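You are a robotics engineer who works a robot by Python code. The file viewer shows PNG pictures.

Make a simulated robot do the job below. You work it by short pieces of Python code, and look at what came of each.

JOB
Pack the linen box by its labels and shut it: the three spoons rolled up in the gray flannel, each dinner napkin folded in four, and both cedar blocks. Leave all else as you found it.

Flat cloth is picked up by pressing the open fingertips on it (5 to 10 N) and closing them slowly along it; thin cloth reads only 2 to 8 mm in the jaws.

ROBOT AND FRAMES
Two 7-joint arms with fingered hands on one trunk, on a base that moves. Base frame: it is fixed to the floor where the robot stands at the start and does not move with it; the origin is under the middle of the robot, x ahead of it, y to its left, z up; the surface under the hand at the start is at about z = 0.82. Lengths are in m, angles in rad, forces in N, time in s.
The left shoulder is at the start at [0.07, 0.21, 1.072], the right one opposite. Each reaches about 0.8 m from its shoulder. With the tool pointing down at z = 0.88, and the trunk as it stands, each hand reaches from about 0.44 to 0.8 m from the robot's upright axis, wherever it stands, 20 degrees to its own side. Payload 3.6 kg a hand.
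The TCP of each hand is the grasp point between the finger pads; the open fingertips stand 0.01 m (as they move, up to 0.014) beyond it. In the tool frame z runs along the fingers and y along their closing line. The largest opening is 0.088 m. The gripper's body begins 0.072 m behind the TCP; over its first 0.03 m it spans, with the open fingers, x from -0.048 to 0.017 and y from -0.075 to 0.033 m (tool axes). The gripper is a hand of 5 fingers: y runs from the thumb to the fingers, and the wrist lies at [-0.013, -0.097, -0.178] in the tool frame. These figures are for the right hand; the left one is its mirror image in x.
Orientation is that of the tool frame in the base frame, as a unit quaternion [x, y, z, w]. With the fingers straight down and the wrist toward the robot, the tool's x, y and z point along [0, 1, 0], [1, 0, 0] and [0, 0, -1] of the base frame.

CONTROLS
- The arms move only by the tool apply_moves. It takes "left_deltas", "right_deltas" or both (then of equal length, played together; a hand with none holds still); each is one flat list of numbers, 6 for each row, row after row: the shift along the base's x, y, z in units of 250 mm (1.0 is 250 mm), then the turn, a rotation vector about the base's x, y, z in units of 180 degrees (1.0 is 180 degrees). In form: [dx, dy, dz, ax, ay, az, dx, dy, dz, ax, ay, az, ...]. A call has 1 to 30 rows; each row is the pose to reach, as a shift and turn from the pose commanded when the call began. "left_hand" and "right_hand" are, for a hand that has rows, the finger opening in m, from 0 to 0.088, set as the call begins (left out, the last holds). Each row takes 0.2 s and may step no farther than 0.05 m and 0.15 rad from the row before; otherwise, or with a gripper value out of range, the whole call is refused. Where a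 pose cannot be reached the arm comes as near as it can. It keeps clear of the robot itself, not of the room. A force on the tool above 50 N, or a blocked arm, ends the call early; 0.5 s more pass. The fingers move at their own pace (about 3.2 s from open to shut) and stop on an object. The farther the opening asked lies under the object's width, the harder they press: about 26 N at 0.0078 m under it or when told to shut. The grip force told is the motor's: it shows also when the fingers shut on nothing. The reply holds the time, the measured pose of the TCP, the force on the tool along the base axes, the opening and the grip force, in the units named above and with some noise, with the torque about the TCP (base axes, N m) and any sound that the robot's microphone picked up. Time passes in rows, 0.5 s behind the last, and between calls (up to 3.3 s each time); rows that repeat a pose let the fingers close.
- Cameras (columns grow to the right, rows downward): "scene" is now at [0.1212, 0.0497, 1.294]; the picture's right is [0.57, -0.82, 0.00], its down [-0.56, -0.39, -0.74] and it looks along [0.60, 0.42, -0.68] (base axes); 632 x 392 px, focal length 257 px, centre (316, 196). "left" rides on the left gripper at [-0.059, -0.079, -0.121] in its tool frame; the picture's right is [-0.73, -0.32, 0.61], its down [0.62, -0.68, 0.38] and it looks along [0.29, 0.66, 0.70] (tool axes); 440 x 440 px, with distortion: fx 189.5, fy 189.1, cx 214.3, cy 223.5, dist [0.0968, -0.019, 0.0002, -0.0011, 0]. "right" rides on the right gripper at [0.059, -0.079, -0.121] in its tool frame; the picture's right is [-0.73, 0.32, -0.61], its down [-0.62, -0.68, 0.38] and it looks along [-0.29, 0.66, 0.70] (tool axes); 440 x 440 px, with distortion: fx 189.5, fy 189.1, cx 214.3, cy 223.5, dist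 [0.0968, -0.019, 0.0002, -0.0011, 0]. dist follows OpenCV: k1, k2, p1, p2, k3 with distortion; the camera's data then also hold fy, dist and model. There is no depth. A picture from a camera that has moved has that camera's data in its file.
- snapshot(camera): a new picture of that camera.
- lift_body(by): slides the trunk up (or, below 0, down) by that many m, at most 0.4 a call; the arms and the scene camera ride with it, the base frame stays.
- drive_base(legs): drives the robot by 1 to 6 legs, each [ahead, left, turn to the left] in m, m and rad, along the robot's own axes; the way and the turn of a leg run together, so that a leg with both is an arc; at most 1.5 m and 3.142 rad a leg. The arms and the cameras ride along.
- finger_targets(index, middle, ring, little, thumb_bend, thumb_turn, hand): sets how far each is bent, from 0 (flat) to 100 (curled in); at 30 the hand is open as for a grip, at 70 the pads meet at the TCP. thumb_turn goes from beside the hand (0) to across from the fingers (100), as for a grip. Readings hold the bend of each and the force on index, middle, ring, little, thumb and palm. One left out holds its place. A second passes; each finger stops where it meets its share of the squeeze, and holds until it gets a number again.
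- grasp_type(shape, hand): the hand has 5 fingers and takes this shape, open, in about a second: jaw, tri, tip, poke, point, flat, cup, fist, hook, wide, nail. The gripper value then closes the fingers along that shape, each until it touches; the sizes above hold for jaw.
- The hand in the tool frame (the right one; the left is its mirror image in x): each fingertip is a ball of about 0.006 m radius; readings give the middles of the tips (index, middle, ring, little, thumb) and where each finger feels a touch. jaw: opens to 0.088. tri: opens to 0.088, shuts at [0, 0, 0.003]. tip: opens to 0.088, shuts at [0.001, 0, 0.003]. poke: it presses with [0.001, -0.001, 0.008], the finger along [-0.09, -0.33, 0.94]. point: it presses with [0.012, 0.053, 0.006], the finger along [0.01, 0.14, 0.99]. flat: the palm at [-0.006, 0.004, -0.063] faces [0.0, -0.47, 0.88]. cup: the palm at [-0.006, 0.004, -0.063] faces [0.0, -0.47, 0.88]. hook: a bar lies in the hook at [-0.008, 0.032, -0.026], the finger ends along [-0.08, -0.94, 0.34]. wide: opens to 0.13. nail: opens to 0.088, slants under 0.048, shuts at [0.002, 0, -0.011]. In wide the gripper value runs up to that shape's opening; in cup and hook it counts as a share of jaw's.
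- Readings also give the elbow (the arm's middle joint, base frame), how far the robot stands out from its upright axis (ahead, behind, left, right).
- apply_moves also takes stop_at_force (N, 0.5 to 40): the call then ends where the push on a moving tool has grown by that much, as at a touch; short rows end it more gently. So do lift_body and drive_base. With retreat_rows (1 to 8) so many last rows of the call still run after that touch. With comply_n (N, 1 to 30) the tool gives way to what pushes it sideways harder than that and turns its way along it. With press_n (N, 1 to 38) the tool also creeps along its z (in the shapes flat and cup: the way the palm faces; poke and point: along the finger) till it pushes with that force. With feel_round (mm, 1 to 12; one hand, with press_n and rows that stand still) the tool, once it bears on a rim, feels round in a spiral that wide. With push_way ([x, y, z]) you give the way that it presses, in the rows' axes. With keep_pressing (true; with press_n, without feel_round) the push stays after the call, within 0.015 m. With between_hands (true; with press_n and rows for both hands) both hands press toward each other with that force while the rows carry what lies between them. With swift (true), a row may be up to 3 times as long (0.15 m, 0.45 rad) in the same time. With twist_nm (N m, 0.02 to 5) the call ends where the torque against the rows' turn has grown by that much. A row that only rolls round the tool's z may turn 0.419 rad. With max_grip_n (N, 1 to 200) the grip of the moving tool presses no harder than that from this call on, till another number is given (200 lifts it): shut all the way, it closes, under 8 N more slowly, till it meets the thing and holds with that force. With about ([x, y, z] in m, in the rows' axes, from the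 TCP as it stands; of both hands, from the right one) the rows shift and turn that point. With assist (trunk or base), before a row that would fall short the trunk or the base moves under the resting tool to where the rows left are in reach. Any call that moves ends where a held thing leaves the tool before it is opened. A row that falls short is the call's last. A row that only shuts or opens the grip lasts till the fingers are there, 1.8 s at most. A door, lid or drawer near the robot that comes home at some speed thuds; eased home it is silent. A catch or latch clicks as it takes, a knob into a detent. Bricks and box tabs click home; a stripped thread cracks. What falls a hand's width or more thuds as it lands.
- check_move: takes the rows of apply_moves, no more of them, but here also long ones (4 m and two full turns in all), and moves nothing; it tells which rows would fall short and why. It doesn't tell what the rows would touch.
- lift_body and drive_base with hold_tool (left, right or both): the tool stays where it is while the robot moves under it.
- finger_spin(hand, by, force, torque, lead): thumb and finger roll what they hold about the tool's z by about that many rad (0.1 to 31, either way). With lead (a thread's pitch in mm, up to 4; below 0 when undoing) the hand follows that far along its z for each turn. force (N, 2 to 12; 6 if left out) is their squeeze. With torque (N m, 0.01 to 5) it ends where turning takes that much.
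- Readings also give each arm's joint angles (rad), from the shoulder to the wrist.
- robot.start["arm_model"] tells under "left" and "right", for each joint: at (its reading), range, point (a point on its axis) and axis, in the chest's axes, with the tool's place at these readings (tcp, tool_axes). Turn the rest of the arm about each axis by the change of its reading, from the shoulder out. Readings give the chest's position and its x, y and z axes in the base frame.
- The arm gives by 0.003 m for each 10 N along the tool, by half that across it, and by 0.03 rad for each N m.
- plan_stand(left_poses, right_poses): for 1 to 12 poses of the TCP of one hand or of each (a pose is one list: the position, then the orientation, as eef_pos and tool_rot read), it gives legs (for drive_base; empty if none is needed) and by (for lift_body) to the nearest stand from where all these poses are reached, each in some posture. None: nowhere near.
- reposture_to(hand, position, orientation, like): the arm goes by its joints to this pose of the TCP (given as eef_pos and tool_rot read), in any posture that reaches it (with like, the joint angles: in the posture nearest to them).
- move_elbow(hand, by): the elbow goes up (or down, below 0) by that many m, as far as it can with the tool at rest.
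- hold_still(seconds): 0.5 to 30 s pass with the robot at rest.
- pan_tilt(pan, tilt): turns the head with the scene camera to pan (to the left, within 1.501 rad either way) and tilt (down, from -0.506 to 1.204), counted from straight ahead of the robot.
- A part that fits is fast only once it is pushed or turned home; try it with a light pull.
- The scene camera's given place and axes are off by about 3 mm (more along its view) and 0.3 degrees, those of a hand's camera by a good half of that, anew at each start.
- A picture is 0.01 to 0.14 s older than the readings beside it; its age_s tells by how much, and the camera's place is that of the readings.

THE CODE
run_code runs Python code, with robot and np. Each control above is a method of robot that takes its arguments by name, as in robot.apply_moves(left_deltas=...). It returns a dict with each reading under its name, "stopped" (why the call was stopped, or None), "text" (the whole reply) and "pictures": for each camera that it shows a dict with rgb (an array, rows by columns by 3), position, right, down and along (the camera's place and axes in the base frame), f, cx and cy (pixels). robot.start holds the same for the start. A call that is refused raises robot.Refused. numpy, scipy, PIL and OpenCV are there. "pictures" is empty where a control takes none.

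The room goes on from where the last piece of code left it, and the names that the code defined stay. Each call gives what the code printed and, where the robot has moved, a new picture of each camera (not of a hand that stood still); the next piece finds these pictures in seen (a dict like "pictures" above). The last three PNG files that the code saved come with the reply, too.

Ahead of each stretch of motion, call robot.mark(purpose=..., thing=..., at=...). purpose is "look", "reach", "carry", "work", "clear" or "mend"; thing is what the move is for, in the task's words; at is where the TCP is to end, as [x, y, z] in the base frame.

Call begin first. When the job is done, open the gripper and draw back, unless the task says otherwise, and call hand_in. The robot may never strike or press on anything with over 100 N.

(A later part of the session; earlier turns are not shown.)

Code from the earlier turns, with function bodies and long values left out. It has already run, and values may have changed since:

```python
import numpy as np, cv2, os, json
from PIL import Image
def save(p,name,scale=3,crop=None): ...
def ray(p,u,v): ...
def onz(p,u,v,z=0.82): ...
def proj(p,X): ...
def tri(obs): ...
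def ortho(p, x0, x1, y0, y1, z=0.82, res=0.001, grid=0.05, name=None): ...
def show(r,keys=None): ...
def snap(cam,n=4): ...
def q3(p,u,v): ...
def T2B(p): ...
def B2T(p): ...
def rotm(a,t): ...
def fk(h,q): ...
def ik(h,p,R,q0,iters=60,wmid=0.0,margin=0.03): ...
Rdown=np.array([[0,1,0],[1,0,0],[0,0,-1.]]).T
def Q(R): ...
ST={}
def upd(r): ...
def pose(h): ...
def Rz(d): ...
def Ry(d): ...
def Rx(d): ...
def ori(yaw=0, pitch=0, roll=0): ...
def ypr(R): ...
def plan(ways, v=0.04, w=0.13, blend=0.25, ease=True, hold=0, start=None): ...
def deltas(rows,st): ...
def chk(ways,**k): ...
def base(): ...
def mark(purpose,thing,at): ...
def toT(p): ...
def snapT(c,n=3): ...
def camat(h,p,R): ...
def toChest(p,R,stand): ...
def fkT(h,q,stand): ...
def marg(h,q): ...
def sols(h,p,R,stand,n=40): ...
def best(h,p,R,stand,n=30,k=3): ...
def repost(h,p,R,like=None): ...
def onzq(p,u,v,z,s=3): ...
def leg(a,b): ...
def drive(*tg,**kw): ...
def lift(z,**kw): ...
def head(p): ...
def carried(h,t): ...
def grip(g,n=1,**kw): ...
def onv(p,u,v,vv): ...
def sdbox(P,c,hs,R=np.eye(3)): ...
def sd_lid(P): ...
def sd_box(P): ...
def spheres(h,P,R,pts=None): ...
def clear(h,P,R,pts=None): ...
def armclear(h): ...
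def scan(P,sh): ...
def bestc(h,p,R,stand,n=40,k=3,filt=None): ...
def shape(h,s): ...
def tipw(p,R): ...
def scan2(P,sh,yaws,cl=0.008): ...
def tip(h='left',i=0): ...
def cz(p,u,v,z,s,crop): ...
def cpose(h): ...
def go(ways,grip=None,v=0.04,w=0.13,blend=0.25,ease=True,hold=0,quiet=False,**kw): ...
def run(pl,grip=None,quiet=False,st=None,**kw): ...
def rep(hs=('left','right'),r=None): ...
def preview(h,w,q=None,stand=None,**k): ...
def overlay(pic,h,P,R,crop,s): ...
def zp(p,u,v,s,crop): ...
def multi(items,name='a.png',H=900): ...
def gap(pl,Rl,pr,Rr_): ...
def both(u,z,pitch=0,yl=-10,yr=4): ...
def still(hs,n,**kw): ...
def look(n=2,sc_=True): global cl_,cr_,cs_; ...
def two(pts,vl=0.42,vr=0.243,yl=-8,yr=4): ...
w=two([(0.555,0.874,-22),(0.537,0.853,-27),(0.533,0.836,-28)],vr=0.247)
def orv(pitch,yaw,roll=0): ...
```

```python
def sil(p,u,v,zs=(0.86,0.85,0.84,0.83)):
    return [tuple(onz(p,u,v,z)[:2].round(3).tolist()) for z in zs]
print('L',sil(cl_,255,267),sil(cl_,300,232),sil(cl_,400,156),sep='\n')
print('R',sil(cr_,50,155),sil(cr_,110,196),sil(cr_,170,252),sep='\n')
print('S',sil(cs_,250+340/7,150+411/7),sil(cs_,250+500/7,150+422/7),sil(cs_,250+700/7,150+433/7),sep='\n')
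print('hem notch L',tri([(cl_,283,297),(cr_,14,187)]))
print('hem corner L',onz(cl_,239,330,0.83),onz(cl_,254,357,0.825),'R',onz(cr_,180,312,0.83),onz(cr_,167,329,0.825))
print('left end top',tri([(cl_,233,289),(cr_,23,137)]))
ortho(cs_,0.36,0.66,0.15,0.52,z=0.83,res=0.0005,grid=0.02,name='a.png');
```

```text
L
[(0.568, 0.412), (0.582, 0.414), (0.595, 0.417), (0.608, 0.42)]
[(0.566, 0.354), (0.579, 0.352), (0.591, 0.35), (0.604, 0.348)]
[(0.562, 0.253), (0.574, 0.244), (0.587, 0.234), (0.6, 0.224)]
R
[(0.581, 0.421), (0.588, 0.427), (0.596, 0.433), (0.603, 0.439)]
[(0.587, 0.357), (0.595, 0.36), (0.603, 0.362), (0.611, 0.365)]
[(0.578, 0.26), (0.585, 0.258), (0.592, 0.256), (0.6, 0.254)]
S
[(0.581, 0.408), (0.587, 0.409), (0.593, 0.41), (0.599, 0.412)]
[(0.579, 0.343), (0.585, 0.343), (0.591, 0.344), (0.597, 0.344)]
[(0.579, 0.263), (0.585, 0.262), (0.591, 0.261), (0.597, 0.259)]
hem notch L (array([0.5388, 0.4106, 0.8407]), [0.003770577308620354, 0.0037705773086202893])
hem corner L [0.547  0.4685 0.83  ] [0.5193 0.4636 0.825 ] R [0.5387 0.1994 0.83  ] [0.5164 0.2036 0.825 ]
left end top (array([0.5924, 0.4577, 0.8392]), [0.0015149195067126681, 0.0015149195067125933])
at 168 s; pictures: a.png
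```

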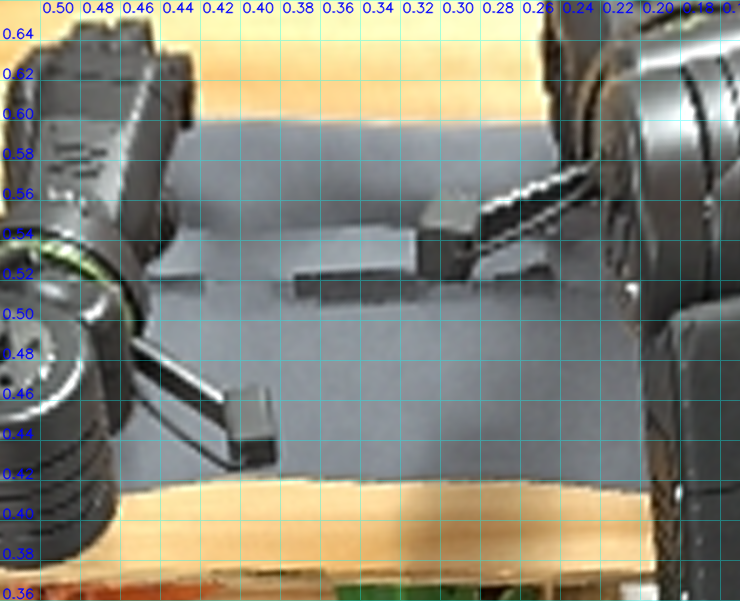

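```python
def two(pts,vl=0.397,vr=0.248,yl=-13,yr=11):
    f=lambda x,i,d: x[i] if len(x)>i else d
    return {'left':[((x[0],vl+f(x,3,0),x[1]),orv(x[2],yl)) for x in pts],'right':[((x[0],vr+f(x,3,0),x[1]),orv(x[2],yr)) for x in pts]}
w=two([(0.57,0.885,15),(0.574,0.843,22),(0.574,0.86,10,0.01),(0.565,0.868,-20,0.03),(0.55,0.85,-42,0.04)])
for a,b in zip(w['left'],w['right']): print(round(gap(*a,*b),3),clear('right',*b))
chk(w,v=0.03)
```

```text
0.012 (np.float64(0.03413733229849525), 11)
0.012 (np.float64(0.028447558384899572), 8)
0.012 (np.float64(0.04188569125718043), 11)
0.012 (np.float64(0.06022976142591125), 6)
0.012 (np.float64(0.046874863655721875), 0)
right hand would fall short: row 2, 3, 4, 5, 6, 7, 8, 9 (row 2: the arm would meet the robot's body; short by 0.016 m and 0.087 rad; another posture of the arm reaches the last pose; with assist the robot looks for a place from which the rows are in reach)
left fingertips at the last pose, as now bent (base frame): [[0.511, 0.49, 0.859], [0.513, 0.504, 0.86], [0.512, 0.517, 0.866], [0.506, 0.529, 0.877], [0.486, 0.5, 0.837]]
right fingertips at the last pose, as now bent (base frame): [[0.527, 0.358, 0.859], [0.53, 0.344, 0.861], [0.533, 0.331, 0.865], [0.53, 0.319, 0.875], [0.503, 0.343, 0.837]]
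at 168 s; pictures: scene
```

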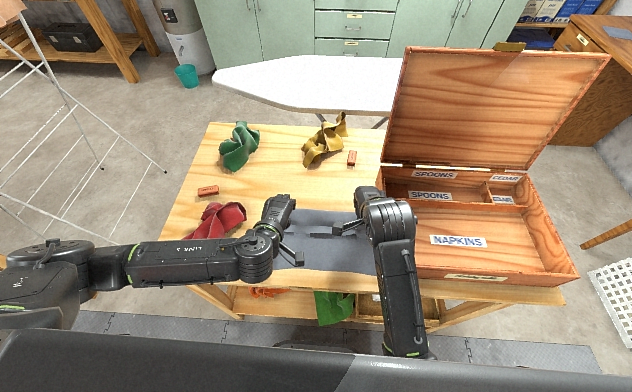

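```python
mark('reach','spoons rolled in the gray flannel',[0.574,0.32,0.843])
w=two([(0.565,0.885,-10)])
t=chk(w)
r=go(w,grip={'left':0.058,'right':0.058},v=0.02,w=0.08)
r=upd(robot.move_elbow(hand='right',by=0.2));rep(r=r)
w=two([(0.572,0.868,15),(0.574,0.843,22),(0.574,0.86,10,0.01),(0.565,0.868,-20,0.03),(0.55,0.85,-42,0.04)])
chk(w,v=0.03)
```

```text
every row is in reach
left fingertips at the last pose, as now bent (base frame): [[0.533, 0.452, 0.885], [0.535, 0.466, 0.885], [0.537, 0.479, 0.89], [0.537, 0.492, 0.901], [0.499, 0.461, 0.88]]
right fingertips at the last pose, as now bent (base frame): [[0.549, 0.32, 0.886], [0.553, 0.307, 0.886], [0.558, 0.294, 0.889], [0.56, 0.282, 0.9], [0.517, 0.305, 0.881]]
t 169.3 stopped None 
left [0.5656 0.3966 0.8858] ypr [-13.   -9.9   2.4] F [ 0.1  0.1 -0.1] w 0.0588 gf 0.0 ff [0.0, 0.1, 0.0, 0.0, 0.0, 0.1] q [0.8, 0.64, -1.48, 1.93, 0.05, -1.15, 1.3] el [0.35 0.7  1.1 ]
right [0.5655 0.2473 0.8857] ypr [ 11.  -10.   -1.9] F [0.3 0.1 0.3] w 0.0578 gf 0.1 ff [0.0, 0.0, 0.0, 0.0, 0.0, 0.0] q [0.04, 0.2, -0.48, 1.94, -0.1, -1.12, 0.36] el [0.19 0.07 0.98]
t 171.4 stopped None 
left [0.5655 0.3964 0.8859] ypr [-13.1  -9.9   2.4] F [0.4 0.8 0. ] w 0.0588 gf 0.1 ff [0.1, 0.0, 0.0, 0.1, 0.0, 0.0] q [0.8, 0.64, -1.48, 1.93, 0.05, -1.15, 1.3] el [0.35 0.7  1.1 ]
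right [0.5653 0.2463 0.8856] ypr [10.9 -9.9 -1.8] F [0.8 0.  0. ] w 0.0578 gf 0.1 ff [0.0, 0.1, 0.1, 0.0, 0.0, 0.0] q [1.2, 0.64, -1.97, 1.95, 0.11, -1.11, 1.7] el [ 0.39 -0.04  1.17]
every row is in reach
left fingertips at the last pose, as now bent (base frame): [[0.524, 0.488, 0.869], [0.525, 0.502, 0.87], [0.524, 0.515, 0.876], [0.519, 0.527, 0.887], [0.472, 0.503, 0.824]]
right fingertips at the last pose, as now bent (base frame): [[0.539, 0.364, 0.87], [0.543, 0.351, 0.872], [0.545, 0.337, 0.875], [0.541, 0.324, 0.885], [0.49, 0.34, 0.825]]
at 171 s; pictures: scene, right, left
```

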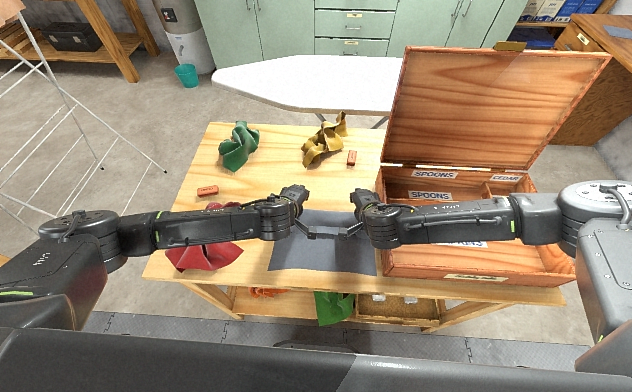

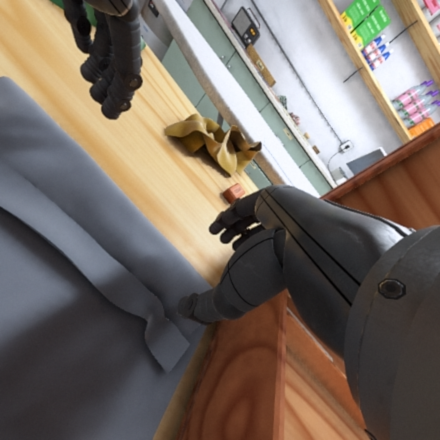

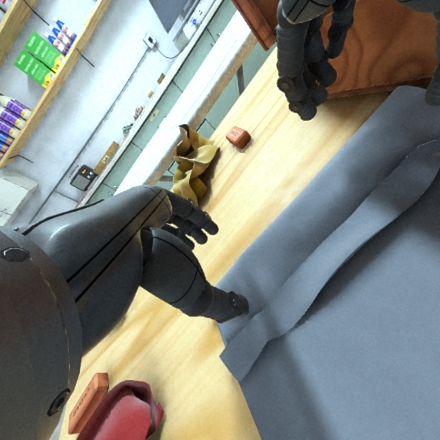

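```python
r=go(two([(0.572,0.862,16),(0.572,0.8435,20)]),v=0.012,w=0.1)
mark('work','spoons rolled in the gray flannel',[0.55,0.36,0.85])
r=go(two([(0.572,0.837,20)]),v=0.001,ease=False,hold=2,grip={'left':0.0,'right':0.0},max_grip_n=12)
def view(n=2):
    look(n)
    multi([(cl_,(120,40,440,400),3),(cr_,(0,40,320,400),3)],'a.png');save(cs_,'b.png',7,(245,150,405,300))
view()
```

```text
t 173.7 stopped None 
left [0.5715 0.3972 0.8432] ypr [-12.2  19.5  -4.4] F [-0.2 -0.1  0.9] w 0.0588 gf 0.1 ff [0.0, 0.0, 0.0, 0.1, 0.0, 0.0] q [0.91, 0.51, -1.42, 1.54, 0.8, -1.12, 0.91] el [0.38 0.67 1.11]
right [0.5721 0.249  0.8439] ypr [10.4 19.5  3.9] F [-0.5  0.3 -0.6] w 0.0578 gf 0.0 ff [0.0, 0.0, 0.1, 0.0, 0.0, 0.0] q [1.3, 0.49, -1.98, 1.56, 1.0, -0.84, 1.19] el [ 0.42 -0.    1.19]
t 176.0 stopped None 
left [0.5722 0.3973 0.8377] ypr [-12.2  19.5  -4.4] F [ 0.5 -1.8  3.4] w 0.0 gf 10.8 ff [0.6, 0.0, 0.0, 0.0, 0.2, 0.1] q [0.9, 0.5, -1.42, 1.52, 0.8, -1.11, 0.91] el [0.38 0.66 1.11]
right [0.572  0.2481 0.8371] ypr [10.4 19.5  3.9] F [ 0.2  1.5 -0.1] w 0.0 gf 3.6 ff [0.0, 0.0, 0.1, 0.1, 0.1, 0.0] q [1.29, 0.49, -1.98, 1.54, 1.0, -0.83, 1.19] el [0.42 0.   1.19]
at 177 s; pictures: scene, right, left, a.png, b.png
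```

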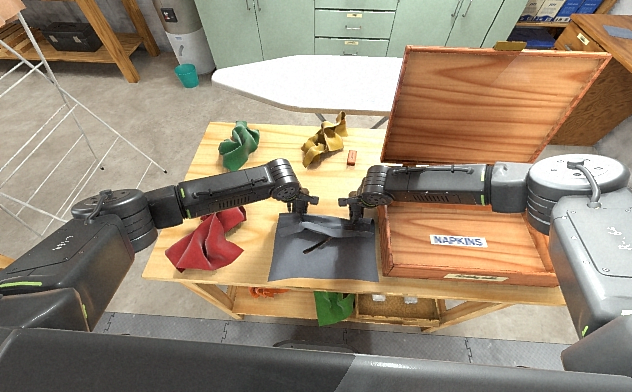

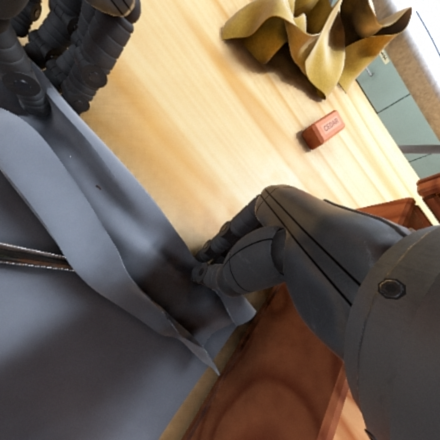

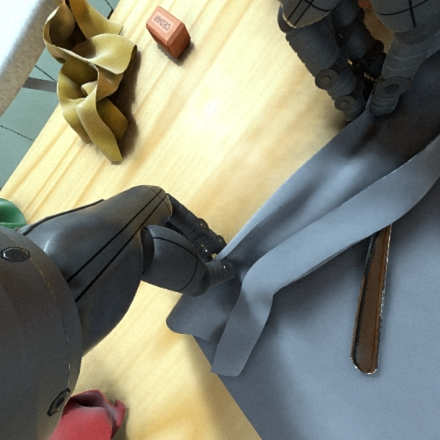

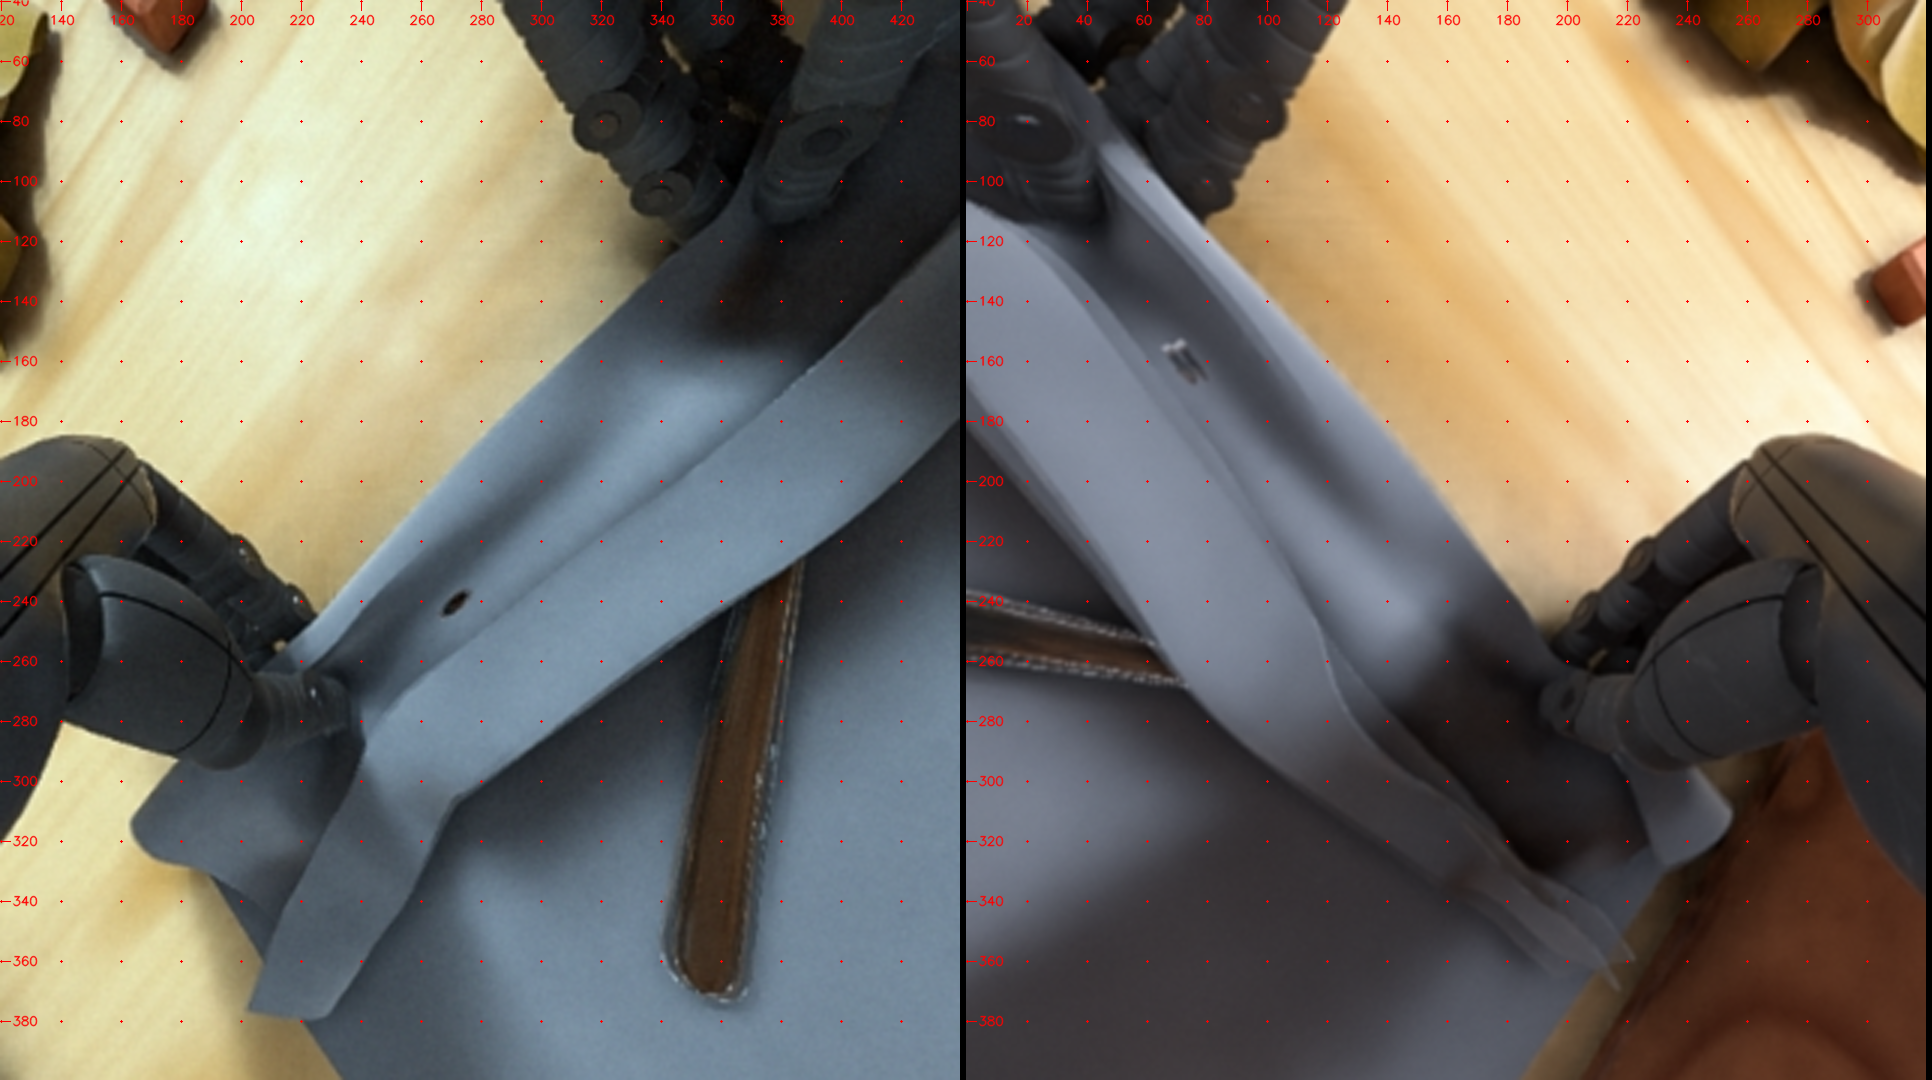

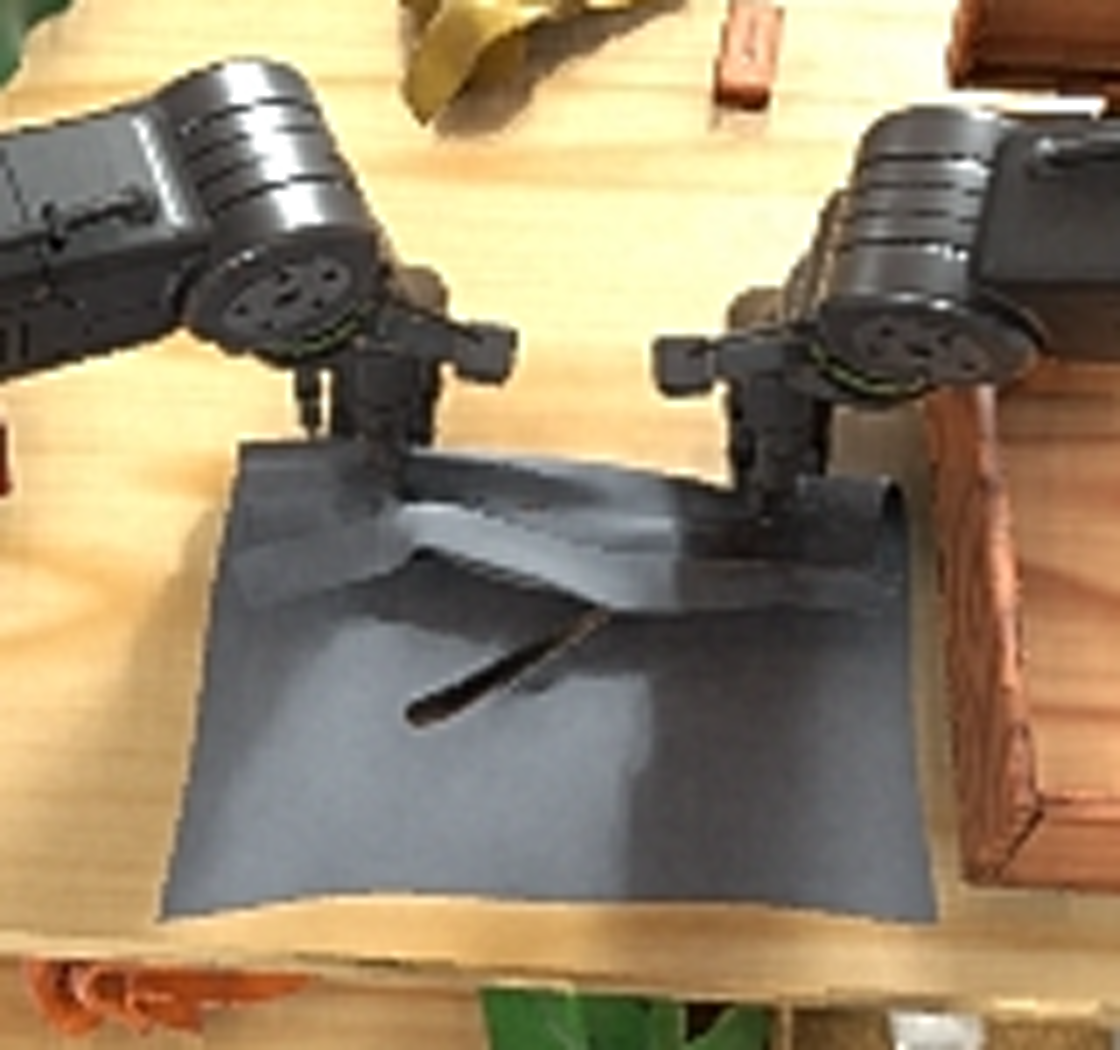

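```python
mark('mend','spoons rolled in the gray flannel',[0.55,0.33,0.89])
r=go(two([(0.572,0.84,18)]),hold=3,grip={'left':0.03,'right':0.03})
w={'left':[((0.572,0.397,0.875),orv(12,-12)),((0.56,0.36,0.90),ori(0,5))],'right':[((0.572,0.246,0.885),orv(14,11)),((0.60,0.16,0.955),ori(35,12))]}
print([round(gap(*a,*b),3) for a,b in zip(*plan(w,v=0.02).values())]);preview('right',w['right'],v=0.02)
t=chk(w,v=0.02)
if 'every row' in t:
    r=go(w,v=[0.015,0.025],grip={'left':0.088,'right':0.03})
    look(3);ortho(cs_,0.36,0.66,0.15,0.52,z=0.828,res=0.0005,grid=0.02,name='a.png');multi([(cl_,(120,60,440,440),2.5),(cr_,(0,0,320,380),2.5)],'b.png')
```

```text
t 178.0 stopped None 
left [0.5728 0.3974 0.8392] ypr [-12.2  17.5  -3.9] F [-0.5 -0.3  0.6] w 0.0314 gf 0.0 ff [0.0, 0.0, 0.0, 0.1, 0.0, 0.0] q [0.91, 0.52, -1.44, 1.55, 0.75, -1.09, 0.95] el [0.38 0.67 1.11]
right [0.5721 0.2478 0.8397] ypr [10.5 18.1  3.2] F [-0.2 -0.2 -0.6] w 0.0297 gf 0.1 ff [0.1, 0.0, 0.0, 0.0, 0.0, 0.0] q [1.29, 0.49, -1.99, 1.57, 0.94, -0.84, 1.23] el [ 0.42 -0.    1.19]
[np.float64(0.012), np.float64(0.013), np.float64(0.018), np.float64(0.028), np.float64(0.041), np.float64(0.054), np.float64(0.068), np.float64(0.082), np.float64(0.089)]
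[(0.031, 8), (0.03, 11), (0.028, 11), (0.029, 11), (0.027, 12), (0.025, 12), (0.029, 13), (0.036, 13), (0.042, 13)] [ 1.6   0.8  -2.04  1.75  1.29 -0.73  0.48]
every row is in reach
left fingertips at the last pose, as now bent (base frame): [[0.536, 0.419, 0.895], [0.535, 0.433, 0.895], [0.533, 0.447, 0.898], [0.535, 0.46, 0.908], [0.493, 0.419, 0.9]]
right fingertips at the last pose, as now bent (base frame): [[0.589, 0.244, 0.948], [0.599, 0.234, 0.948], [0.608, 0.224, 0.95], [0.62, 0.217, 0.961], [0.561, 0.213, 0.957]]
t 181.1 stopped None 
left [0.5597 0.3609 0.8993] ypr [-0.2  5.  -0.2] F [ 0.4 -0.   0.1] w 0.0835 gf 0.2 ff [0.0, 0.1, 0.1, 0.0, 0.0, 0.1] q [0.99, 0.47, -1.53, 1.83, 0.45, -1.39, 1.45] el [0.4  0.65 1.12]
right [0.6001 0.1603 0.9546] ypr [34.8 11.9  0. ] F [ 0.   0.3 -1.1] w 0.0296 gf 0.0 ff [0.1, 0.0, 0.0, 0.0, 0.1, 0.0] q [1.6, 0.8, -2.04, 1.77, 1.26, -0.73, 0.51] el [ 0.39 -0.08  1.27]
at 181 s; pictures: scene, right, left, a.png, b.png
```

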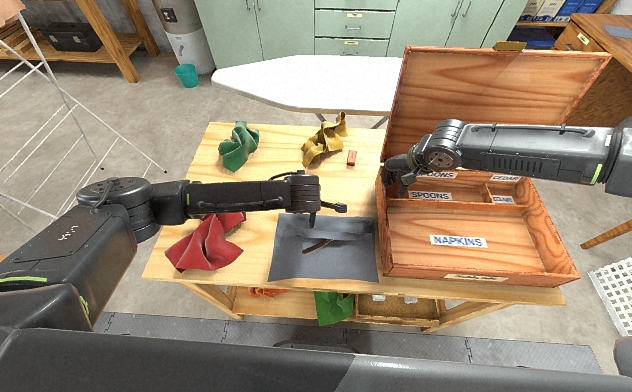

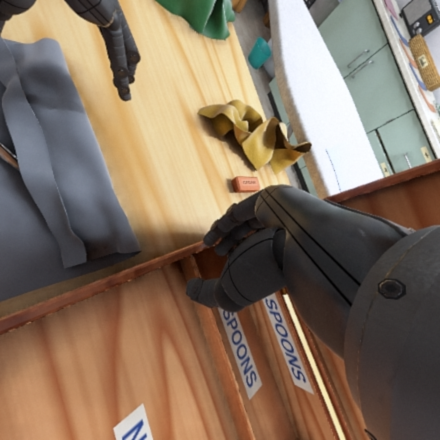

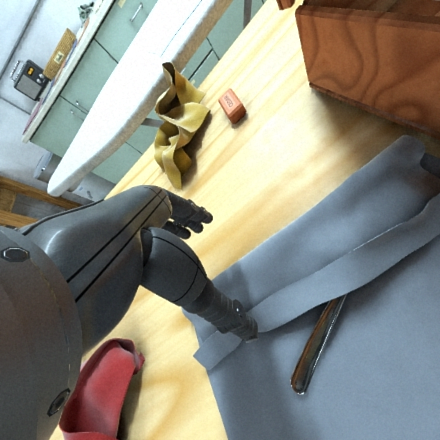

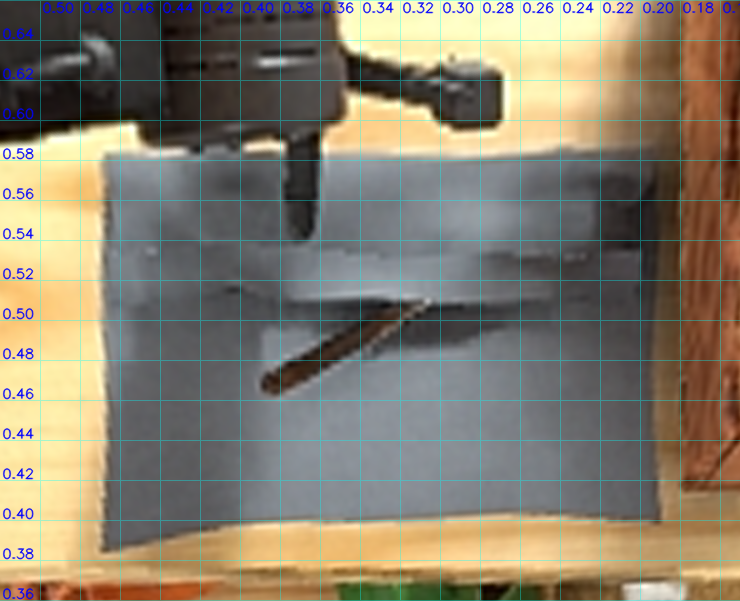

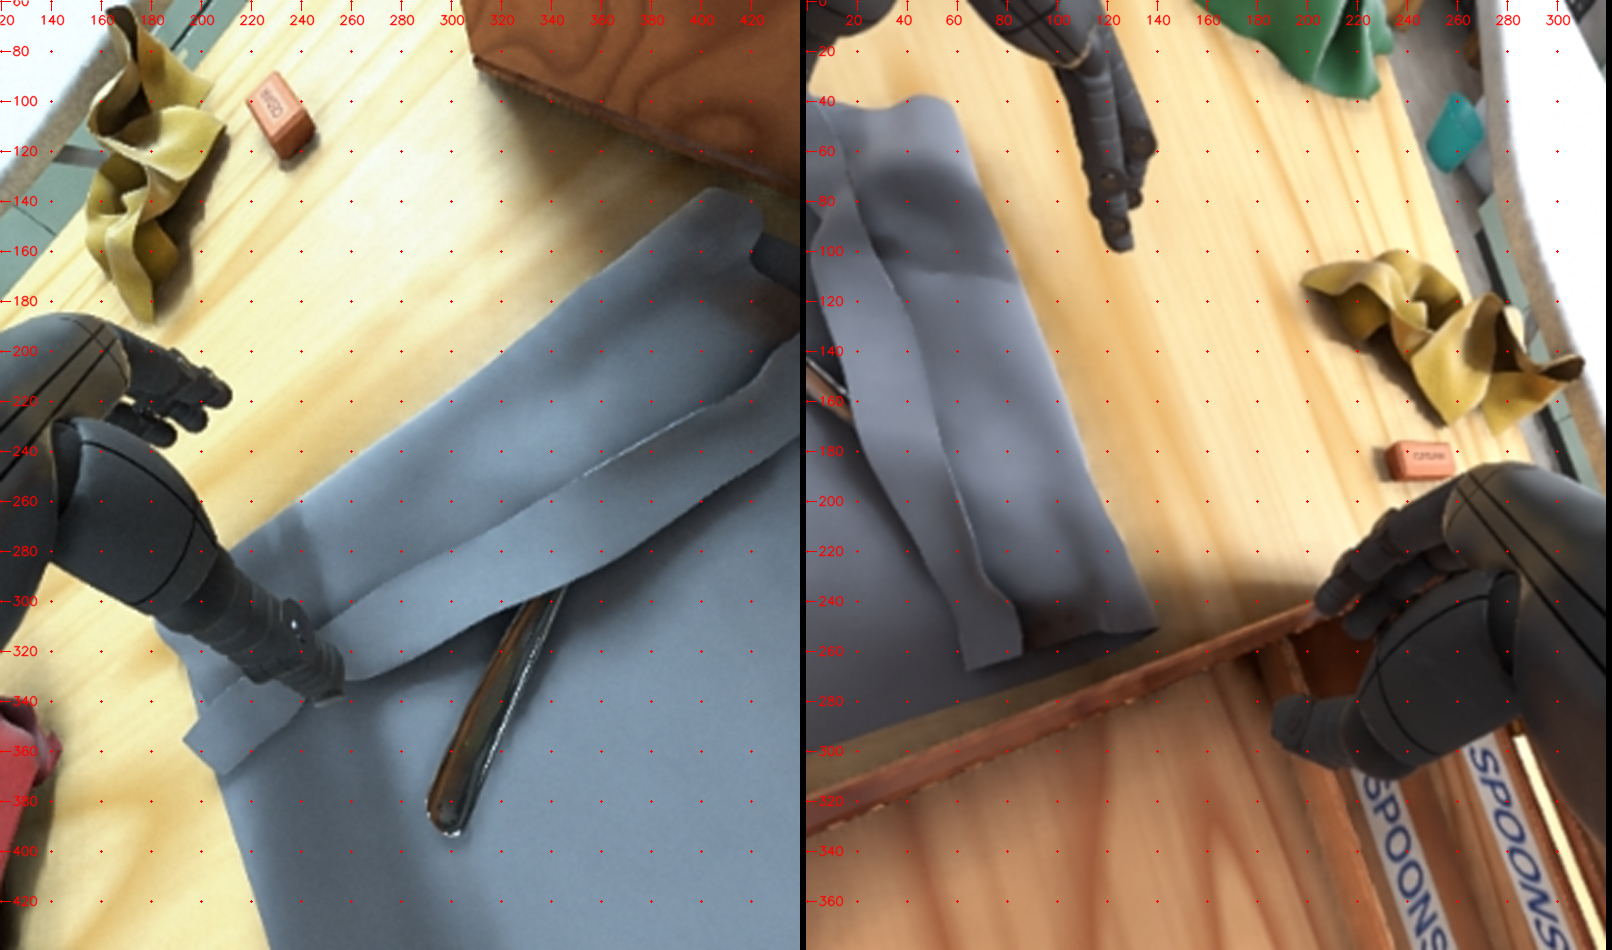

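```python
import inspect
look(3)
save(cs_,'s.png',2); save(cl_,'l.png',2); save(cr_,'r.png',2)
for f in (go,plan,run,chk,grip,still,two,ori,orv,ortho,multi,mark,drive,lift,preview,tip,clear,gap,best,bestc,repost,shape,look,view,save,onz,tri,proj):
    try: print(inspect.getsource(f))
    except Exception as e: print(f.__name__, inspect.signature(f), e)
```

```text
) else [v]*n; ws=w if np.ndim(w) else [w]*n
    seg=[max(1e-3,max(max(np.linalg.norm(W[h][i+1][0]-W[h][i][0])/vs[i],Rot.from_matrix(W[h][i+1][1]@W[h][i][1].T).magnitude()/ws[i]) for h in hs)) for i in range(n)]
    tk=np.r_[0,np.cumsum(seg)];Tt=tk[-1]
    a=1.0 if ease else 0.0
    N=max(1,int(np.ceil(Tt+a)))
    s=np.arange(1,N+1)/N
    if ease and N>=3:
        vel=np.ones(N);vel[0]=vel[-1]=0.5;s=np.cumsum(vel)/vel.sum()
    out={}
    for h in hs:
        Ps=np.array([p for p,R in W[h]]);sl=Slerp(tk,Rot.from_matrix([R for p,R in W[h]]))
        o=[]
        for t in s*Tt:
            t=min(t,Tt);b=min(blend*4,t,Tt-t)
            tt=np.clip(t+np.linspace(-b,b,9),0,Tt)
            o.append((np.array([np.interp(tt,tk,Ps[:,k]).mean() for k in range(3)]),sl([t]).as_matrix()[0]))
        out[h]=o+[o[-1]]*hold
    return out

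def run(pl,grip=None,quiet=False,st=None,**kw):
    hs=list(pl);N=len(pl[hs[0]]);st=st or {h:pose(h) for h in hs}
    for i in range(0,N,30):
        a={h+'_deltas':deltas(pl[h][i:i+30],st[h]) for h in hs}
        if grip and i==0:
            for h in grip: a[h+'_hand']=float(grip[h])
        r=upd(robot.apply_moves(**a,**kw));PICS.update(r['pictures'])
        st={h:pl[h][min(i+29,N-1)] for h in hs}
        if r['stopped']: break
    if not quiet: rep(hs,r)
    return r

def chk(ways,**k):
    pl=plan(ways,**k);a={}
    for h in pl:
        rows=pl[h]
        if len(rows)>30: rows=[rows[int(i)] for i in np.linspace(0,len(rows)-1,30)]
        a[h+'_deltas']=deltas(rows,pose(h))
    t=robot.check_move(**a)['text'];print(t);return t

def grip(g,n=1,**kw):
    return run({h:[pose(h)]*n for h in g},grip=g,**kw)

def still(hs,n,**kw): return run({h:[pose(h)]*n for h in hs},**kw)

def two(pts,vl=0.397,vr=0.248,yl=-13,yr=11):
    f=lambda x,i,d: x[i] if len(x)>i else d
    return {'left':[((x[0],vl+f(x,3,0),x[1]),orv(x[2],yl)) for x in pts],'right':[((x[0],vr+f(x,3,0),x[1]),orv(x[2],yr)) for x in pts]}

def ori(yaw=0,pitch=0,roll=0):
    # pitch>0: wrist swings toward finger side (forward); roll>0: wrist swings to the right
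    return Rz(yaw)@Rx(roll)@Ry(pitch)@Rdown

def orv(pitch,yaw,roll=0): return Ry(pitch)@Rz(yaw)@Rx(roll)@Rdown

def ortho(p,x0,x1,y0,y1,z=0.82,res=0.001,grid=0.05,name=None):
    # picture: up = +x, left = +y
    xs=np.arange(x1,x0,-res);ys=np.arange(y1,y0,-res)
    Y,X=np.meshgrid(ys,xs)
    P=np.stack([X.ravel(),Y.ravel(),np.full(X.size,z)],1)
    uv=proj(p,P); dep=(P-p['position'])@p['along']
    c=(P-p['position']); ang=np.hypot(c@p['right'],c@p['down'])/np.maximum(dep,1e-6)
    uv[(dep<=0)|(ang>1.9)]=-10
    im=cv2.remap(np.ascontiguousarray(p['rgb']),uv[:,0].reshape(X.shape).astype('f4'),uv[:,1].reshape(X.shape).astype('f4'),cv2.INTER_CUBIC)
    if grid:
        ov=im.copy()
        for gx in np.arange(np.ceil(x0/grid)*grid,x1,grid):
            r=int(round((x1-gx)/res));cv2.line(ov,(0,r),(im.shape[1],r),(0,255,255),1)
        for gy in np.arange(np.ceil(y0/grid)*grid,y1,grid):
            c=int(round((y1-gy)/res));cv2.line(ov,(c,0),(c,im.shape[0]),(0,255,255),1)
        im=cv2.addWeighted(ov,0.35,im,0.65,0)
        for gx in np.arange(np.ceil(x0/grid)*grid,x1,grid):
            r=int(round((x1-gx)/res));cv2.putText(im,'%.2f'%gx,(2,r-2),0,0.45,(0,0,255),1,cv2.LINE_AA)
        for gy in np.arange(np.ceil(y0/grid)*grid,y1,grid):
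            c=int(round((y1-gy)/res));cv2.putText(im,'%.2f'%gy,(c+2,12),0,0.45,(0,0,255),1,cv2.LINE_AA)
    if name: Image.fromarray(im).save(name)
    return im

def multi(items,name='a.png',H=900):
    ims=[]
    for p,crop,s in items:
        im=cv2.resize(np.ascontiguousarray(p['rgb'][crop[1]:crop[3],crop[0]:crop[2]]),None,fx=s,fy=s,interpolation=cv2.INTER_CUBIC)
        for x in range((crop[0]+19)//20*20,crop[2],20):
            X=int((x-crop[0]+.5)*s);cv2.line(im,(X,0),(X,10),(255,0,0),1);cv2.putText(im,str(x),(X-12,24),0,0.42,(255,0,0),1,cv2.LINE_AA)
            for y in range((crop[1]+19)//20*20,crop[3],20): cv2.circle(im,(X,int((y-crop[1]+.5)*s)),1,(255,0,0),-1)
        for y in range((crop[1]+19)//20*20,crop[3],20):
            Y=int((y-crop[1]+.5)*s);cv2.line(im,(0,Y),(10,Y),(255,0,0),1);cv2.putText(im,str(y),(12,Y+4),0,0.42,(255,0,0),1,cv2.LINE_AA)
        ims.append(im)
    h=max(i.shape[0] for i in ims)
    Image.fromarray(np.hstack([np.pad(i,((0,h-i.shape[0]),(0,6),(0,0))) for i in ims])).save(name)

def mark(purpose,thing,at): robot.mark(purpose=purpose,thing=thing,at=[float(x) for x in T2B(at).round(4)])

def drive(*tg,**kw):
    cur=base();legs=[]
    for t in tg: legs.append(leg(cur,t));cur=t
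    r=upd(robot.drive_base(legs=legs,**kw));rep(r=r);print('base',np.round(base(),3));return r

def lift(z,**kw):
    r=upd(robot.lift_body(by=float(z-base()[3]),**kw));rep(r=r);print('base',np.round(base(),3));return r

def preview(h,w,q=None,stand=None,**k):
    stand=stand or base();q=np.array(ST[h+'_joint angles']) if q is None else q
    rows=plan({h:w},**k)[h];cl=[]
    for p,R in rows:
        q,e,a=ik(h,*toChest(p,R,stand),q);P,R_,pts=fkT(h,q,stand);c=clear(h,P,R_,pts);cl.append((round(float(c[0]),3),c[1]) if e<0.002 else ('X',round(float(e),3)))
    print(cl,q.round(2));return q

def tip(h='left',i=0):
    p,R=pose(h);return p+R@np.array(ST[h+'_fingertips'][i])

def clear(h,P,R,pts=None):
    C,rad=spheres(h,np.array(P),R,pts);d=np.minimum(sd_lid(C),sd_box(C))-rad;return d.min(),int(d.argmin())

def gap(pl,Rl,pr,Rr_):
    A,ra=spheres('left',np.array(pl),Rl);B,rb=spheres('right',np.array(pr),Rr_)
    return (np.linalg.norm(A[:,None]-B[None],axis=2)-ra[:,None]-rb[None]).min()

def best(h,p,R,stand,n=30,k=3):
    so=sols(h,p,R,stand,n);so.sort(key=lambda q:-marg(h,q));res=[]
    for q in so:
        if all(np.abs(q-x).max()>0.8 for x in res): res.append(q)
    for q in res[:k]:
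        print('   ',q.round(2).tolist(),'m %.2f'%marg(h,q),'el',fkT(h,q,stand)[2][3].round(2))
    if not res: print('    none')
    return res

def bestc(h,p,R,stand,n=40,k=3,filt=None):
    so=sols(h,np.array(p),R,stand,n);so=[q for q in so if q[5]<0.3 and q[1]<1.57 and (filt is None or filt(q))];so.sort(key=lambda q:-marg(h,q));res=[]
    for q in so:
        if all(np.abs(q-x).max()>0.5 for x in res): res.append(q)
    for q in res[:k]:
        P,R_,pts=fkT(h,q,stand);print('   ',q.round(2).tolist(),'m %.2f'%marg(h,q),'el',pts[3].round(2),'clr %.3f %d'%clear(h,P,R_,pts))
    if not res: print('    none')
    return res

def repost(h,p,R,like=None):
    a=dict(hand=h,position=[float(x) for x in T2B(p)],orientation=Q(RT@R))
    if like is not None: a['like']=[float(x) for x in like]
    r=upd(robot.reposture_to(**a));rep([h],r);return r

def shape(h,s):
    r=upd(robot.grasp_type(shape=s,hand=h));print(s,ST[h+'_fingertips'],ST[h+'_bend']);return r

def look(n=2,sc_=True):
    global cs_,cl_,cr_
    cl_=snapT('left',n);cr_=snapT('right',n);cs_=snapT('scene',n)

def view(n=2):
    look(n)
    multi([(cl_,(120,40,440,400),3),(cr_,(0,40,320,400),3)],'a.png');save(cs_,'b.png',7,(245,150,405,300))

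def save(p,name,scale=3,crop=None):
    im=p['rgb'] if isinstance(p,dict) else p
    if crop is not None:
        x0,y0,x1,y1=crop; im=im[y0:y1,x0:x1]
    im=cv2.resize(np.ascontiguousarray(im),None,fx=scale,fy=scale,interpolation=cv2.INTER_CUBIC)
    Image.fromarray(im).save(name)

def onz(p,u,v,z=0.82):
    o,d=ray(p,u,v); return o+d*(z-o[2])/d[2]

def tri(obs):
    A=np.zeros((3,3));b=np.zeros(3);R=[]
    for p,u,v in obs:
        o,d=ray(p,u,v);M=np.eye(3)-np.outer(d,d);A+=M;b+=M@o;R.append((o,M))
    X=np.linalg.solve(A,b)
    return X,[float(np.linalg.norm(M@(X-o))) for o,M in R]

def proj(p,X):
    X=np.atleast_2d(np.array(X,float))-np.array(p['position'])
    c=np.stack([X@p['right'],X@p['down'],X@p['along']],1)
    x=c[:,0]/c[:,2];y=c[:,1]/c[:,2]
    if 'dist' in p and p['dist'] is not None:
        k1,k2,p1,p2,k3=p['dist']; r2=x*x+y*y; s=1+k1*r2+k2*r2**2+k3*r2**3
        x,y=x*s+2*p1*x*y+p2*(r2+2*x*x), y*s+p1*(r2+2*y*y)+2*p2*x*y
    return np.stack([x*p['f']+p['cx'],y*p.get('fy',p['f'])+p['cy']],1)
at 181 s; pictures: s.png, l.png, r.png
```

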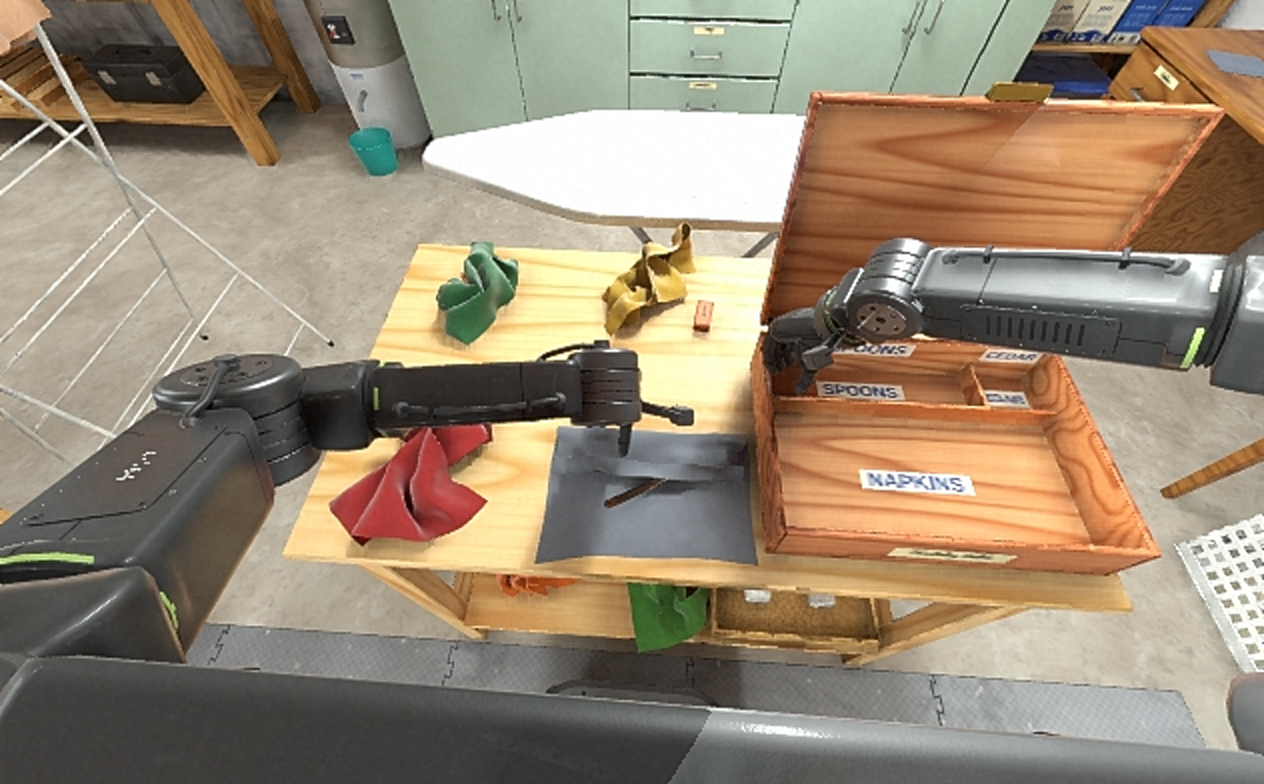

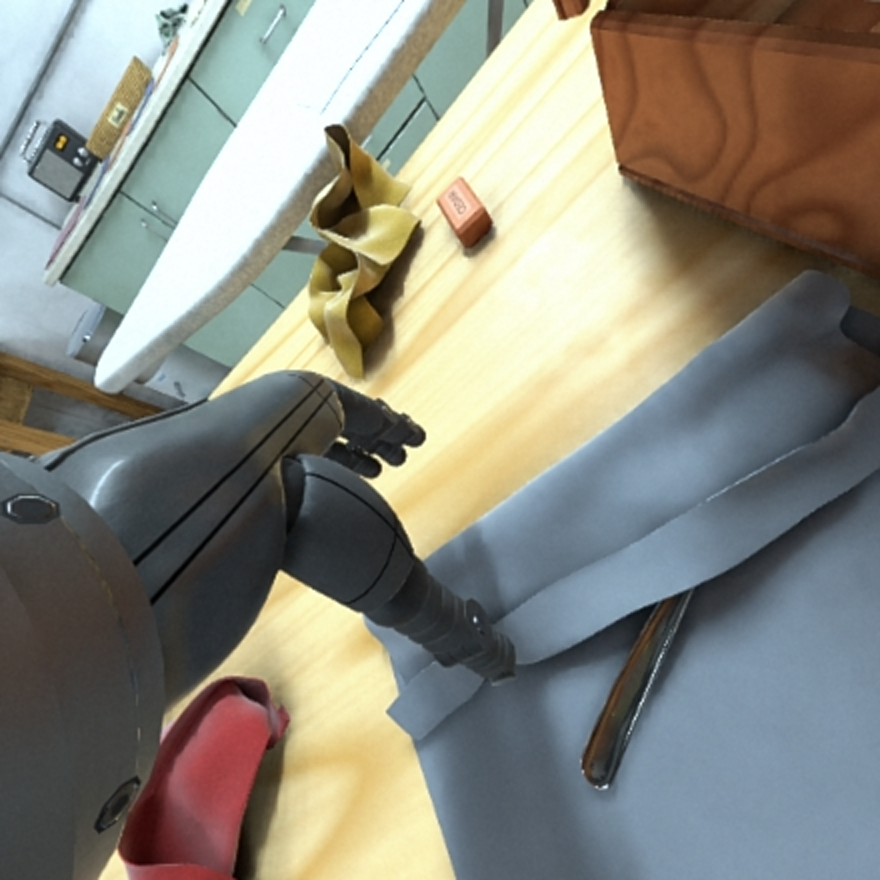

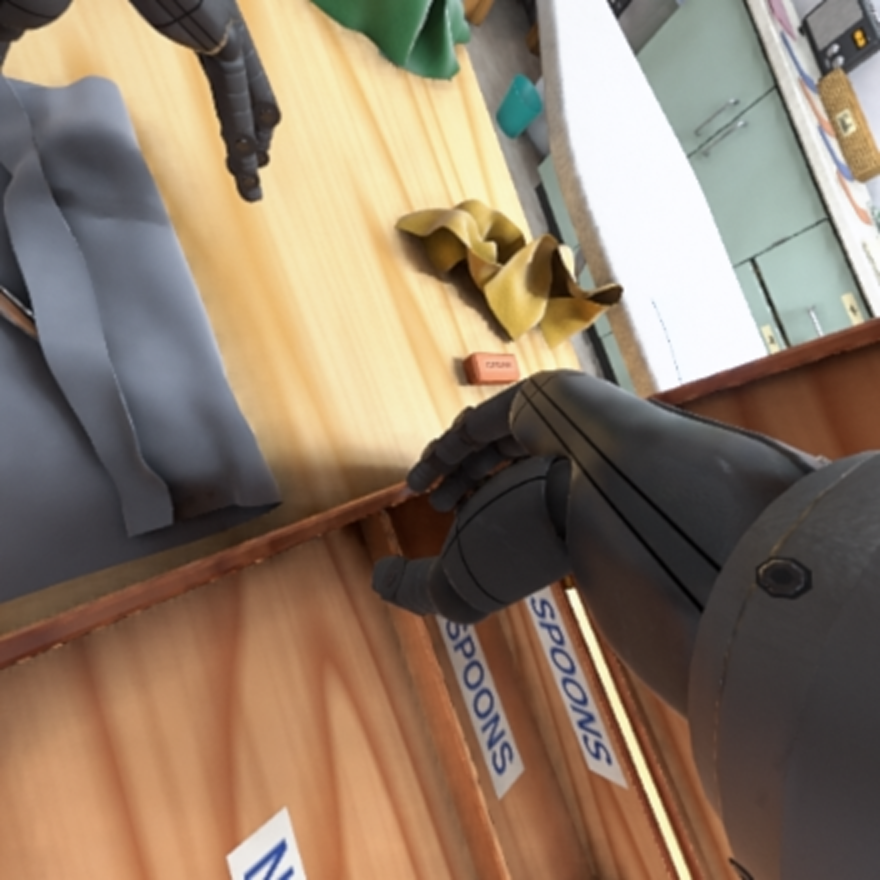

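```python
a=ortho(cl_,0.36,0.66,0.15,0.52,z=0.826,res=0.0005,grid=0.02)
b=ortho(cs_,0.36,0.66,0.15,0.52,z=0.826,res=0.0005,grid=0.02)
Image.fromarray(np.hstack([a,b])).save('a.png')
print({k:v for k,v in ST.items() if k not in('text','pictures')})
```

```text
{'stopped': None, 'clock': 181.1, 'left_eef_pos': [0.5153, 0.4219, 0.8993], 'left_tool_rot': [0.667, 0.744, -0.034, -0.028], 'left_ft_force': [0.4, 0.0, 0.1], 'left_wrist_torque': [-0.02, 0.06, 0.0], 'left_grip_width': 0.0835, 'left_finger_force': 0.2, 'left_shape': 'jaw', 'left_bend': [30.0, 30.0, 30.0, 32.0, 33.0, 97.0], 'left_finger forces': [0.0, 0.1, 0.1, 0.0, 0.0, 0.1], 'left_fingertips': [[-0.0052, 0.0504, 0.0021], [0.0082, 0.0485, 0.0037], [0.0228, 0.0508, 0.0011], [0.0355, 0.046, -0.0164], [0.0001, -0.0501, 0.0008]], 'left_joint angles': [0.986, 0.471, -1.534, 1.826, 0.45, -1.388, 1.45], 'left_elbow': [0.319, 0.694, 1.122], 'right_eef_pos': [0.5781, 0.2272, 0.9546], 'right_tool_rot': [0.41, 0.906, -0.094, -0.043], 'right_ft_force': [0.0, 0.3, -1.1], 'right_wrist_torque': [-0.06, 0.02, 0.0], 'right_grip_width': 0.0296, 'right_finger_force': 0.0, 'right_shape': 'jaw', 'right_bend': [56.0, 56.0, 56.0, 56.0, 56.0, 100.0], 'right_finger forces': [0.1, 0.0, 0.0, 0.0, 0.1, 0.0], 'right_fingertips': [[0.0042, 0.0201, 0.0037], [-0.0097, 0.0206, 0.0029], [-0.0222, 0.0208, 0.0008], [-0.0358, 0.0234, -0.0112], [-0.0007, -0.0233, 0.0015]], 'right_joint angles': [1.595, 0.805, -2.039, 1.77, 1.258, -0.728, 0.511], 'right_elbow': [0.392, -0.039, 1.272], 'trunk travel left (down, up)': [-0.816, 0.124], 'robot x, y, heading': [0.0482, 0.341, 0.108], 'stands out': [0.58, 0.27, 0.38, 0.49], 'chest position': [0.0506, 0.3386, 1.2847], 'chest axes': [[0.994, 0.1091, -0.003], [-0.1091, 0.994, 0.0005], [0.0031, -0.0001, 1.0]], 'head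 pan, tilt': [0.065, 0.977], "left joints allow a turn about the tool's z of": [2.618, -1.571], 'left_mean force': [-0.33, -0.4, 0.5], 'right_mean force': [-0.11, -0.06, -1.04], 'left_touch': [[-0.0073, 0.0014, 0.0035], None, None, None, None], 'stopped in row 6 (left hand)': "the force on the tool changed by as much as was asked; the commanded pose now lies on the row's line, as far along as the tool got", 'left hand out of reach, approached as far as the arm can': 'row 6 (row 6: the arm is stretched; short by 0.003 m and 0.0 rad)', "right joints allow a turn about the tool's z of": [1.92, -1.396], 'right_touch': [None, None, None, None, [0.0036, -0.0241, 0.0105]], 'right hand out of reach, approached as far as the arm can': "row 5 (row 5: the arm would meet the robot's body; short by 0.008 m and 0.07 rad)"}
at 181 s; pictures: a.png
```

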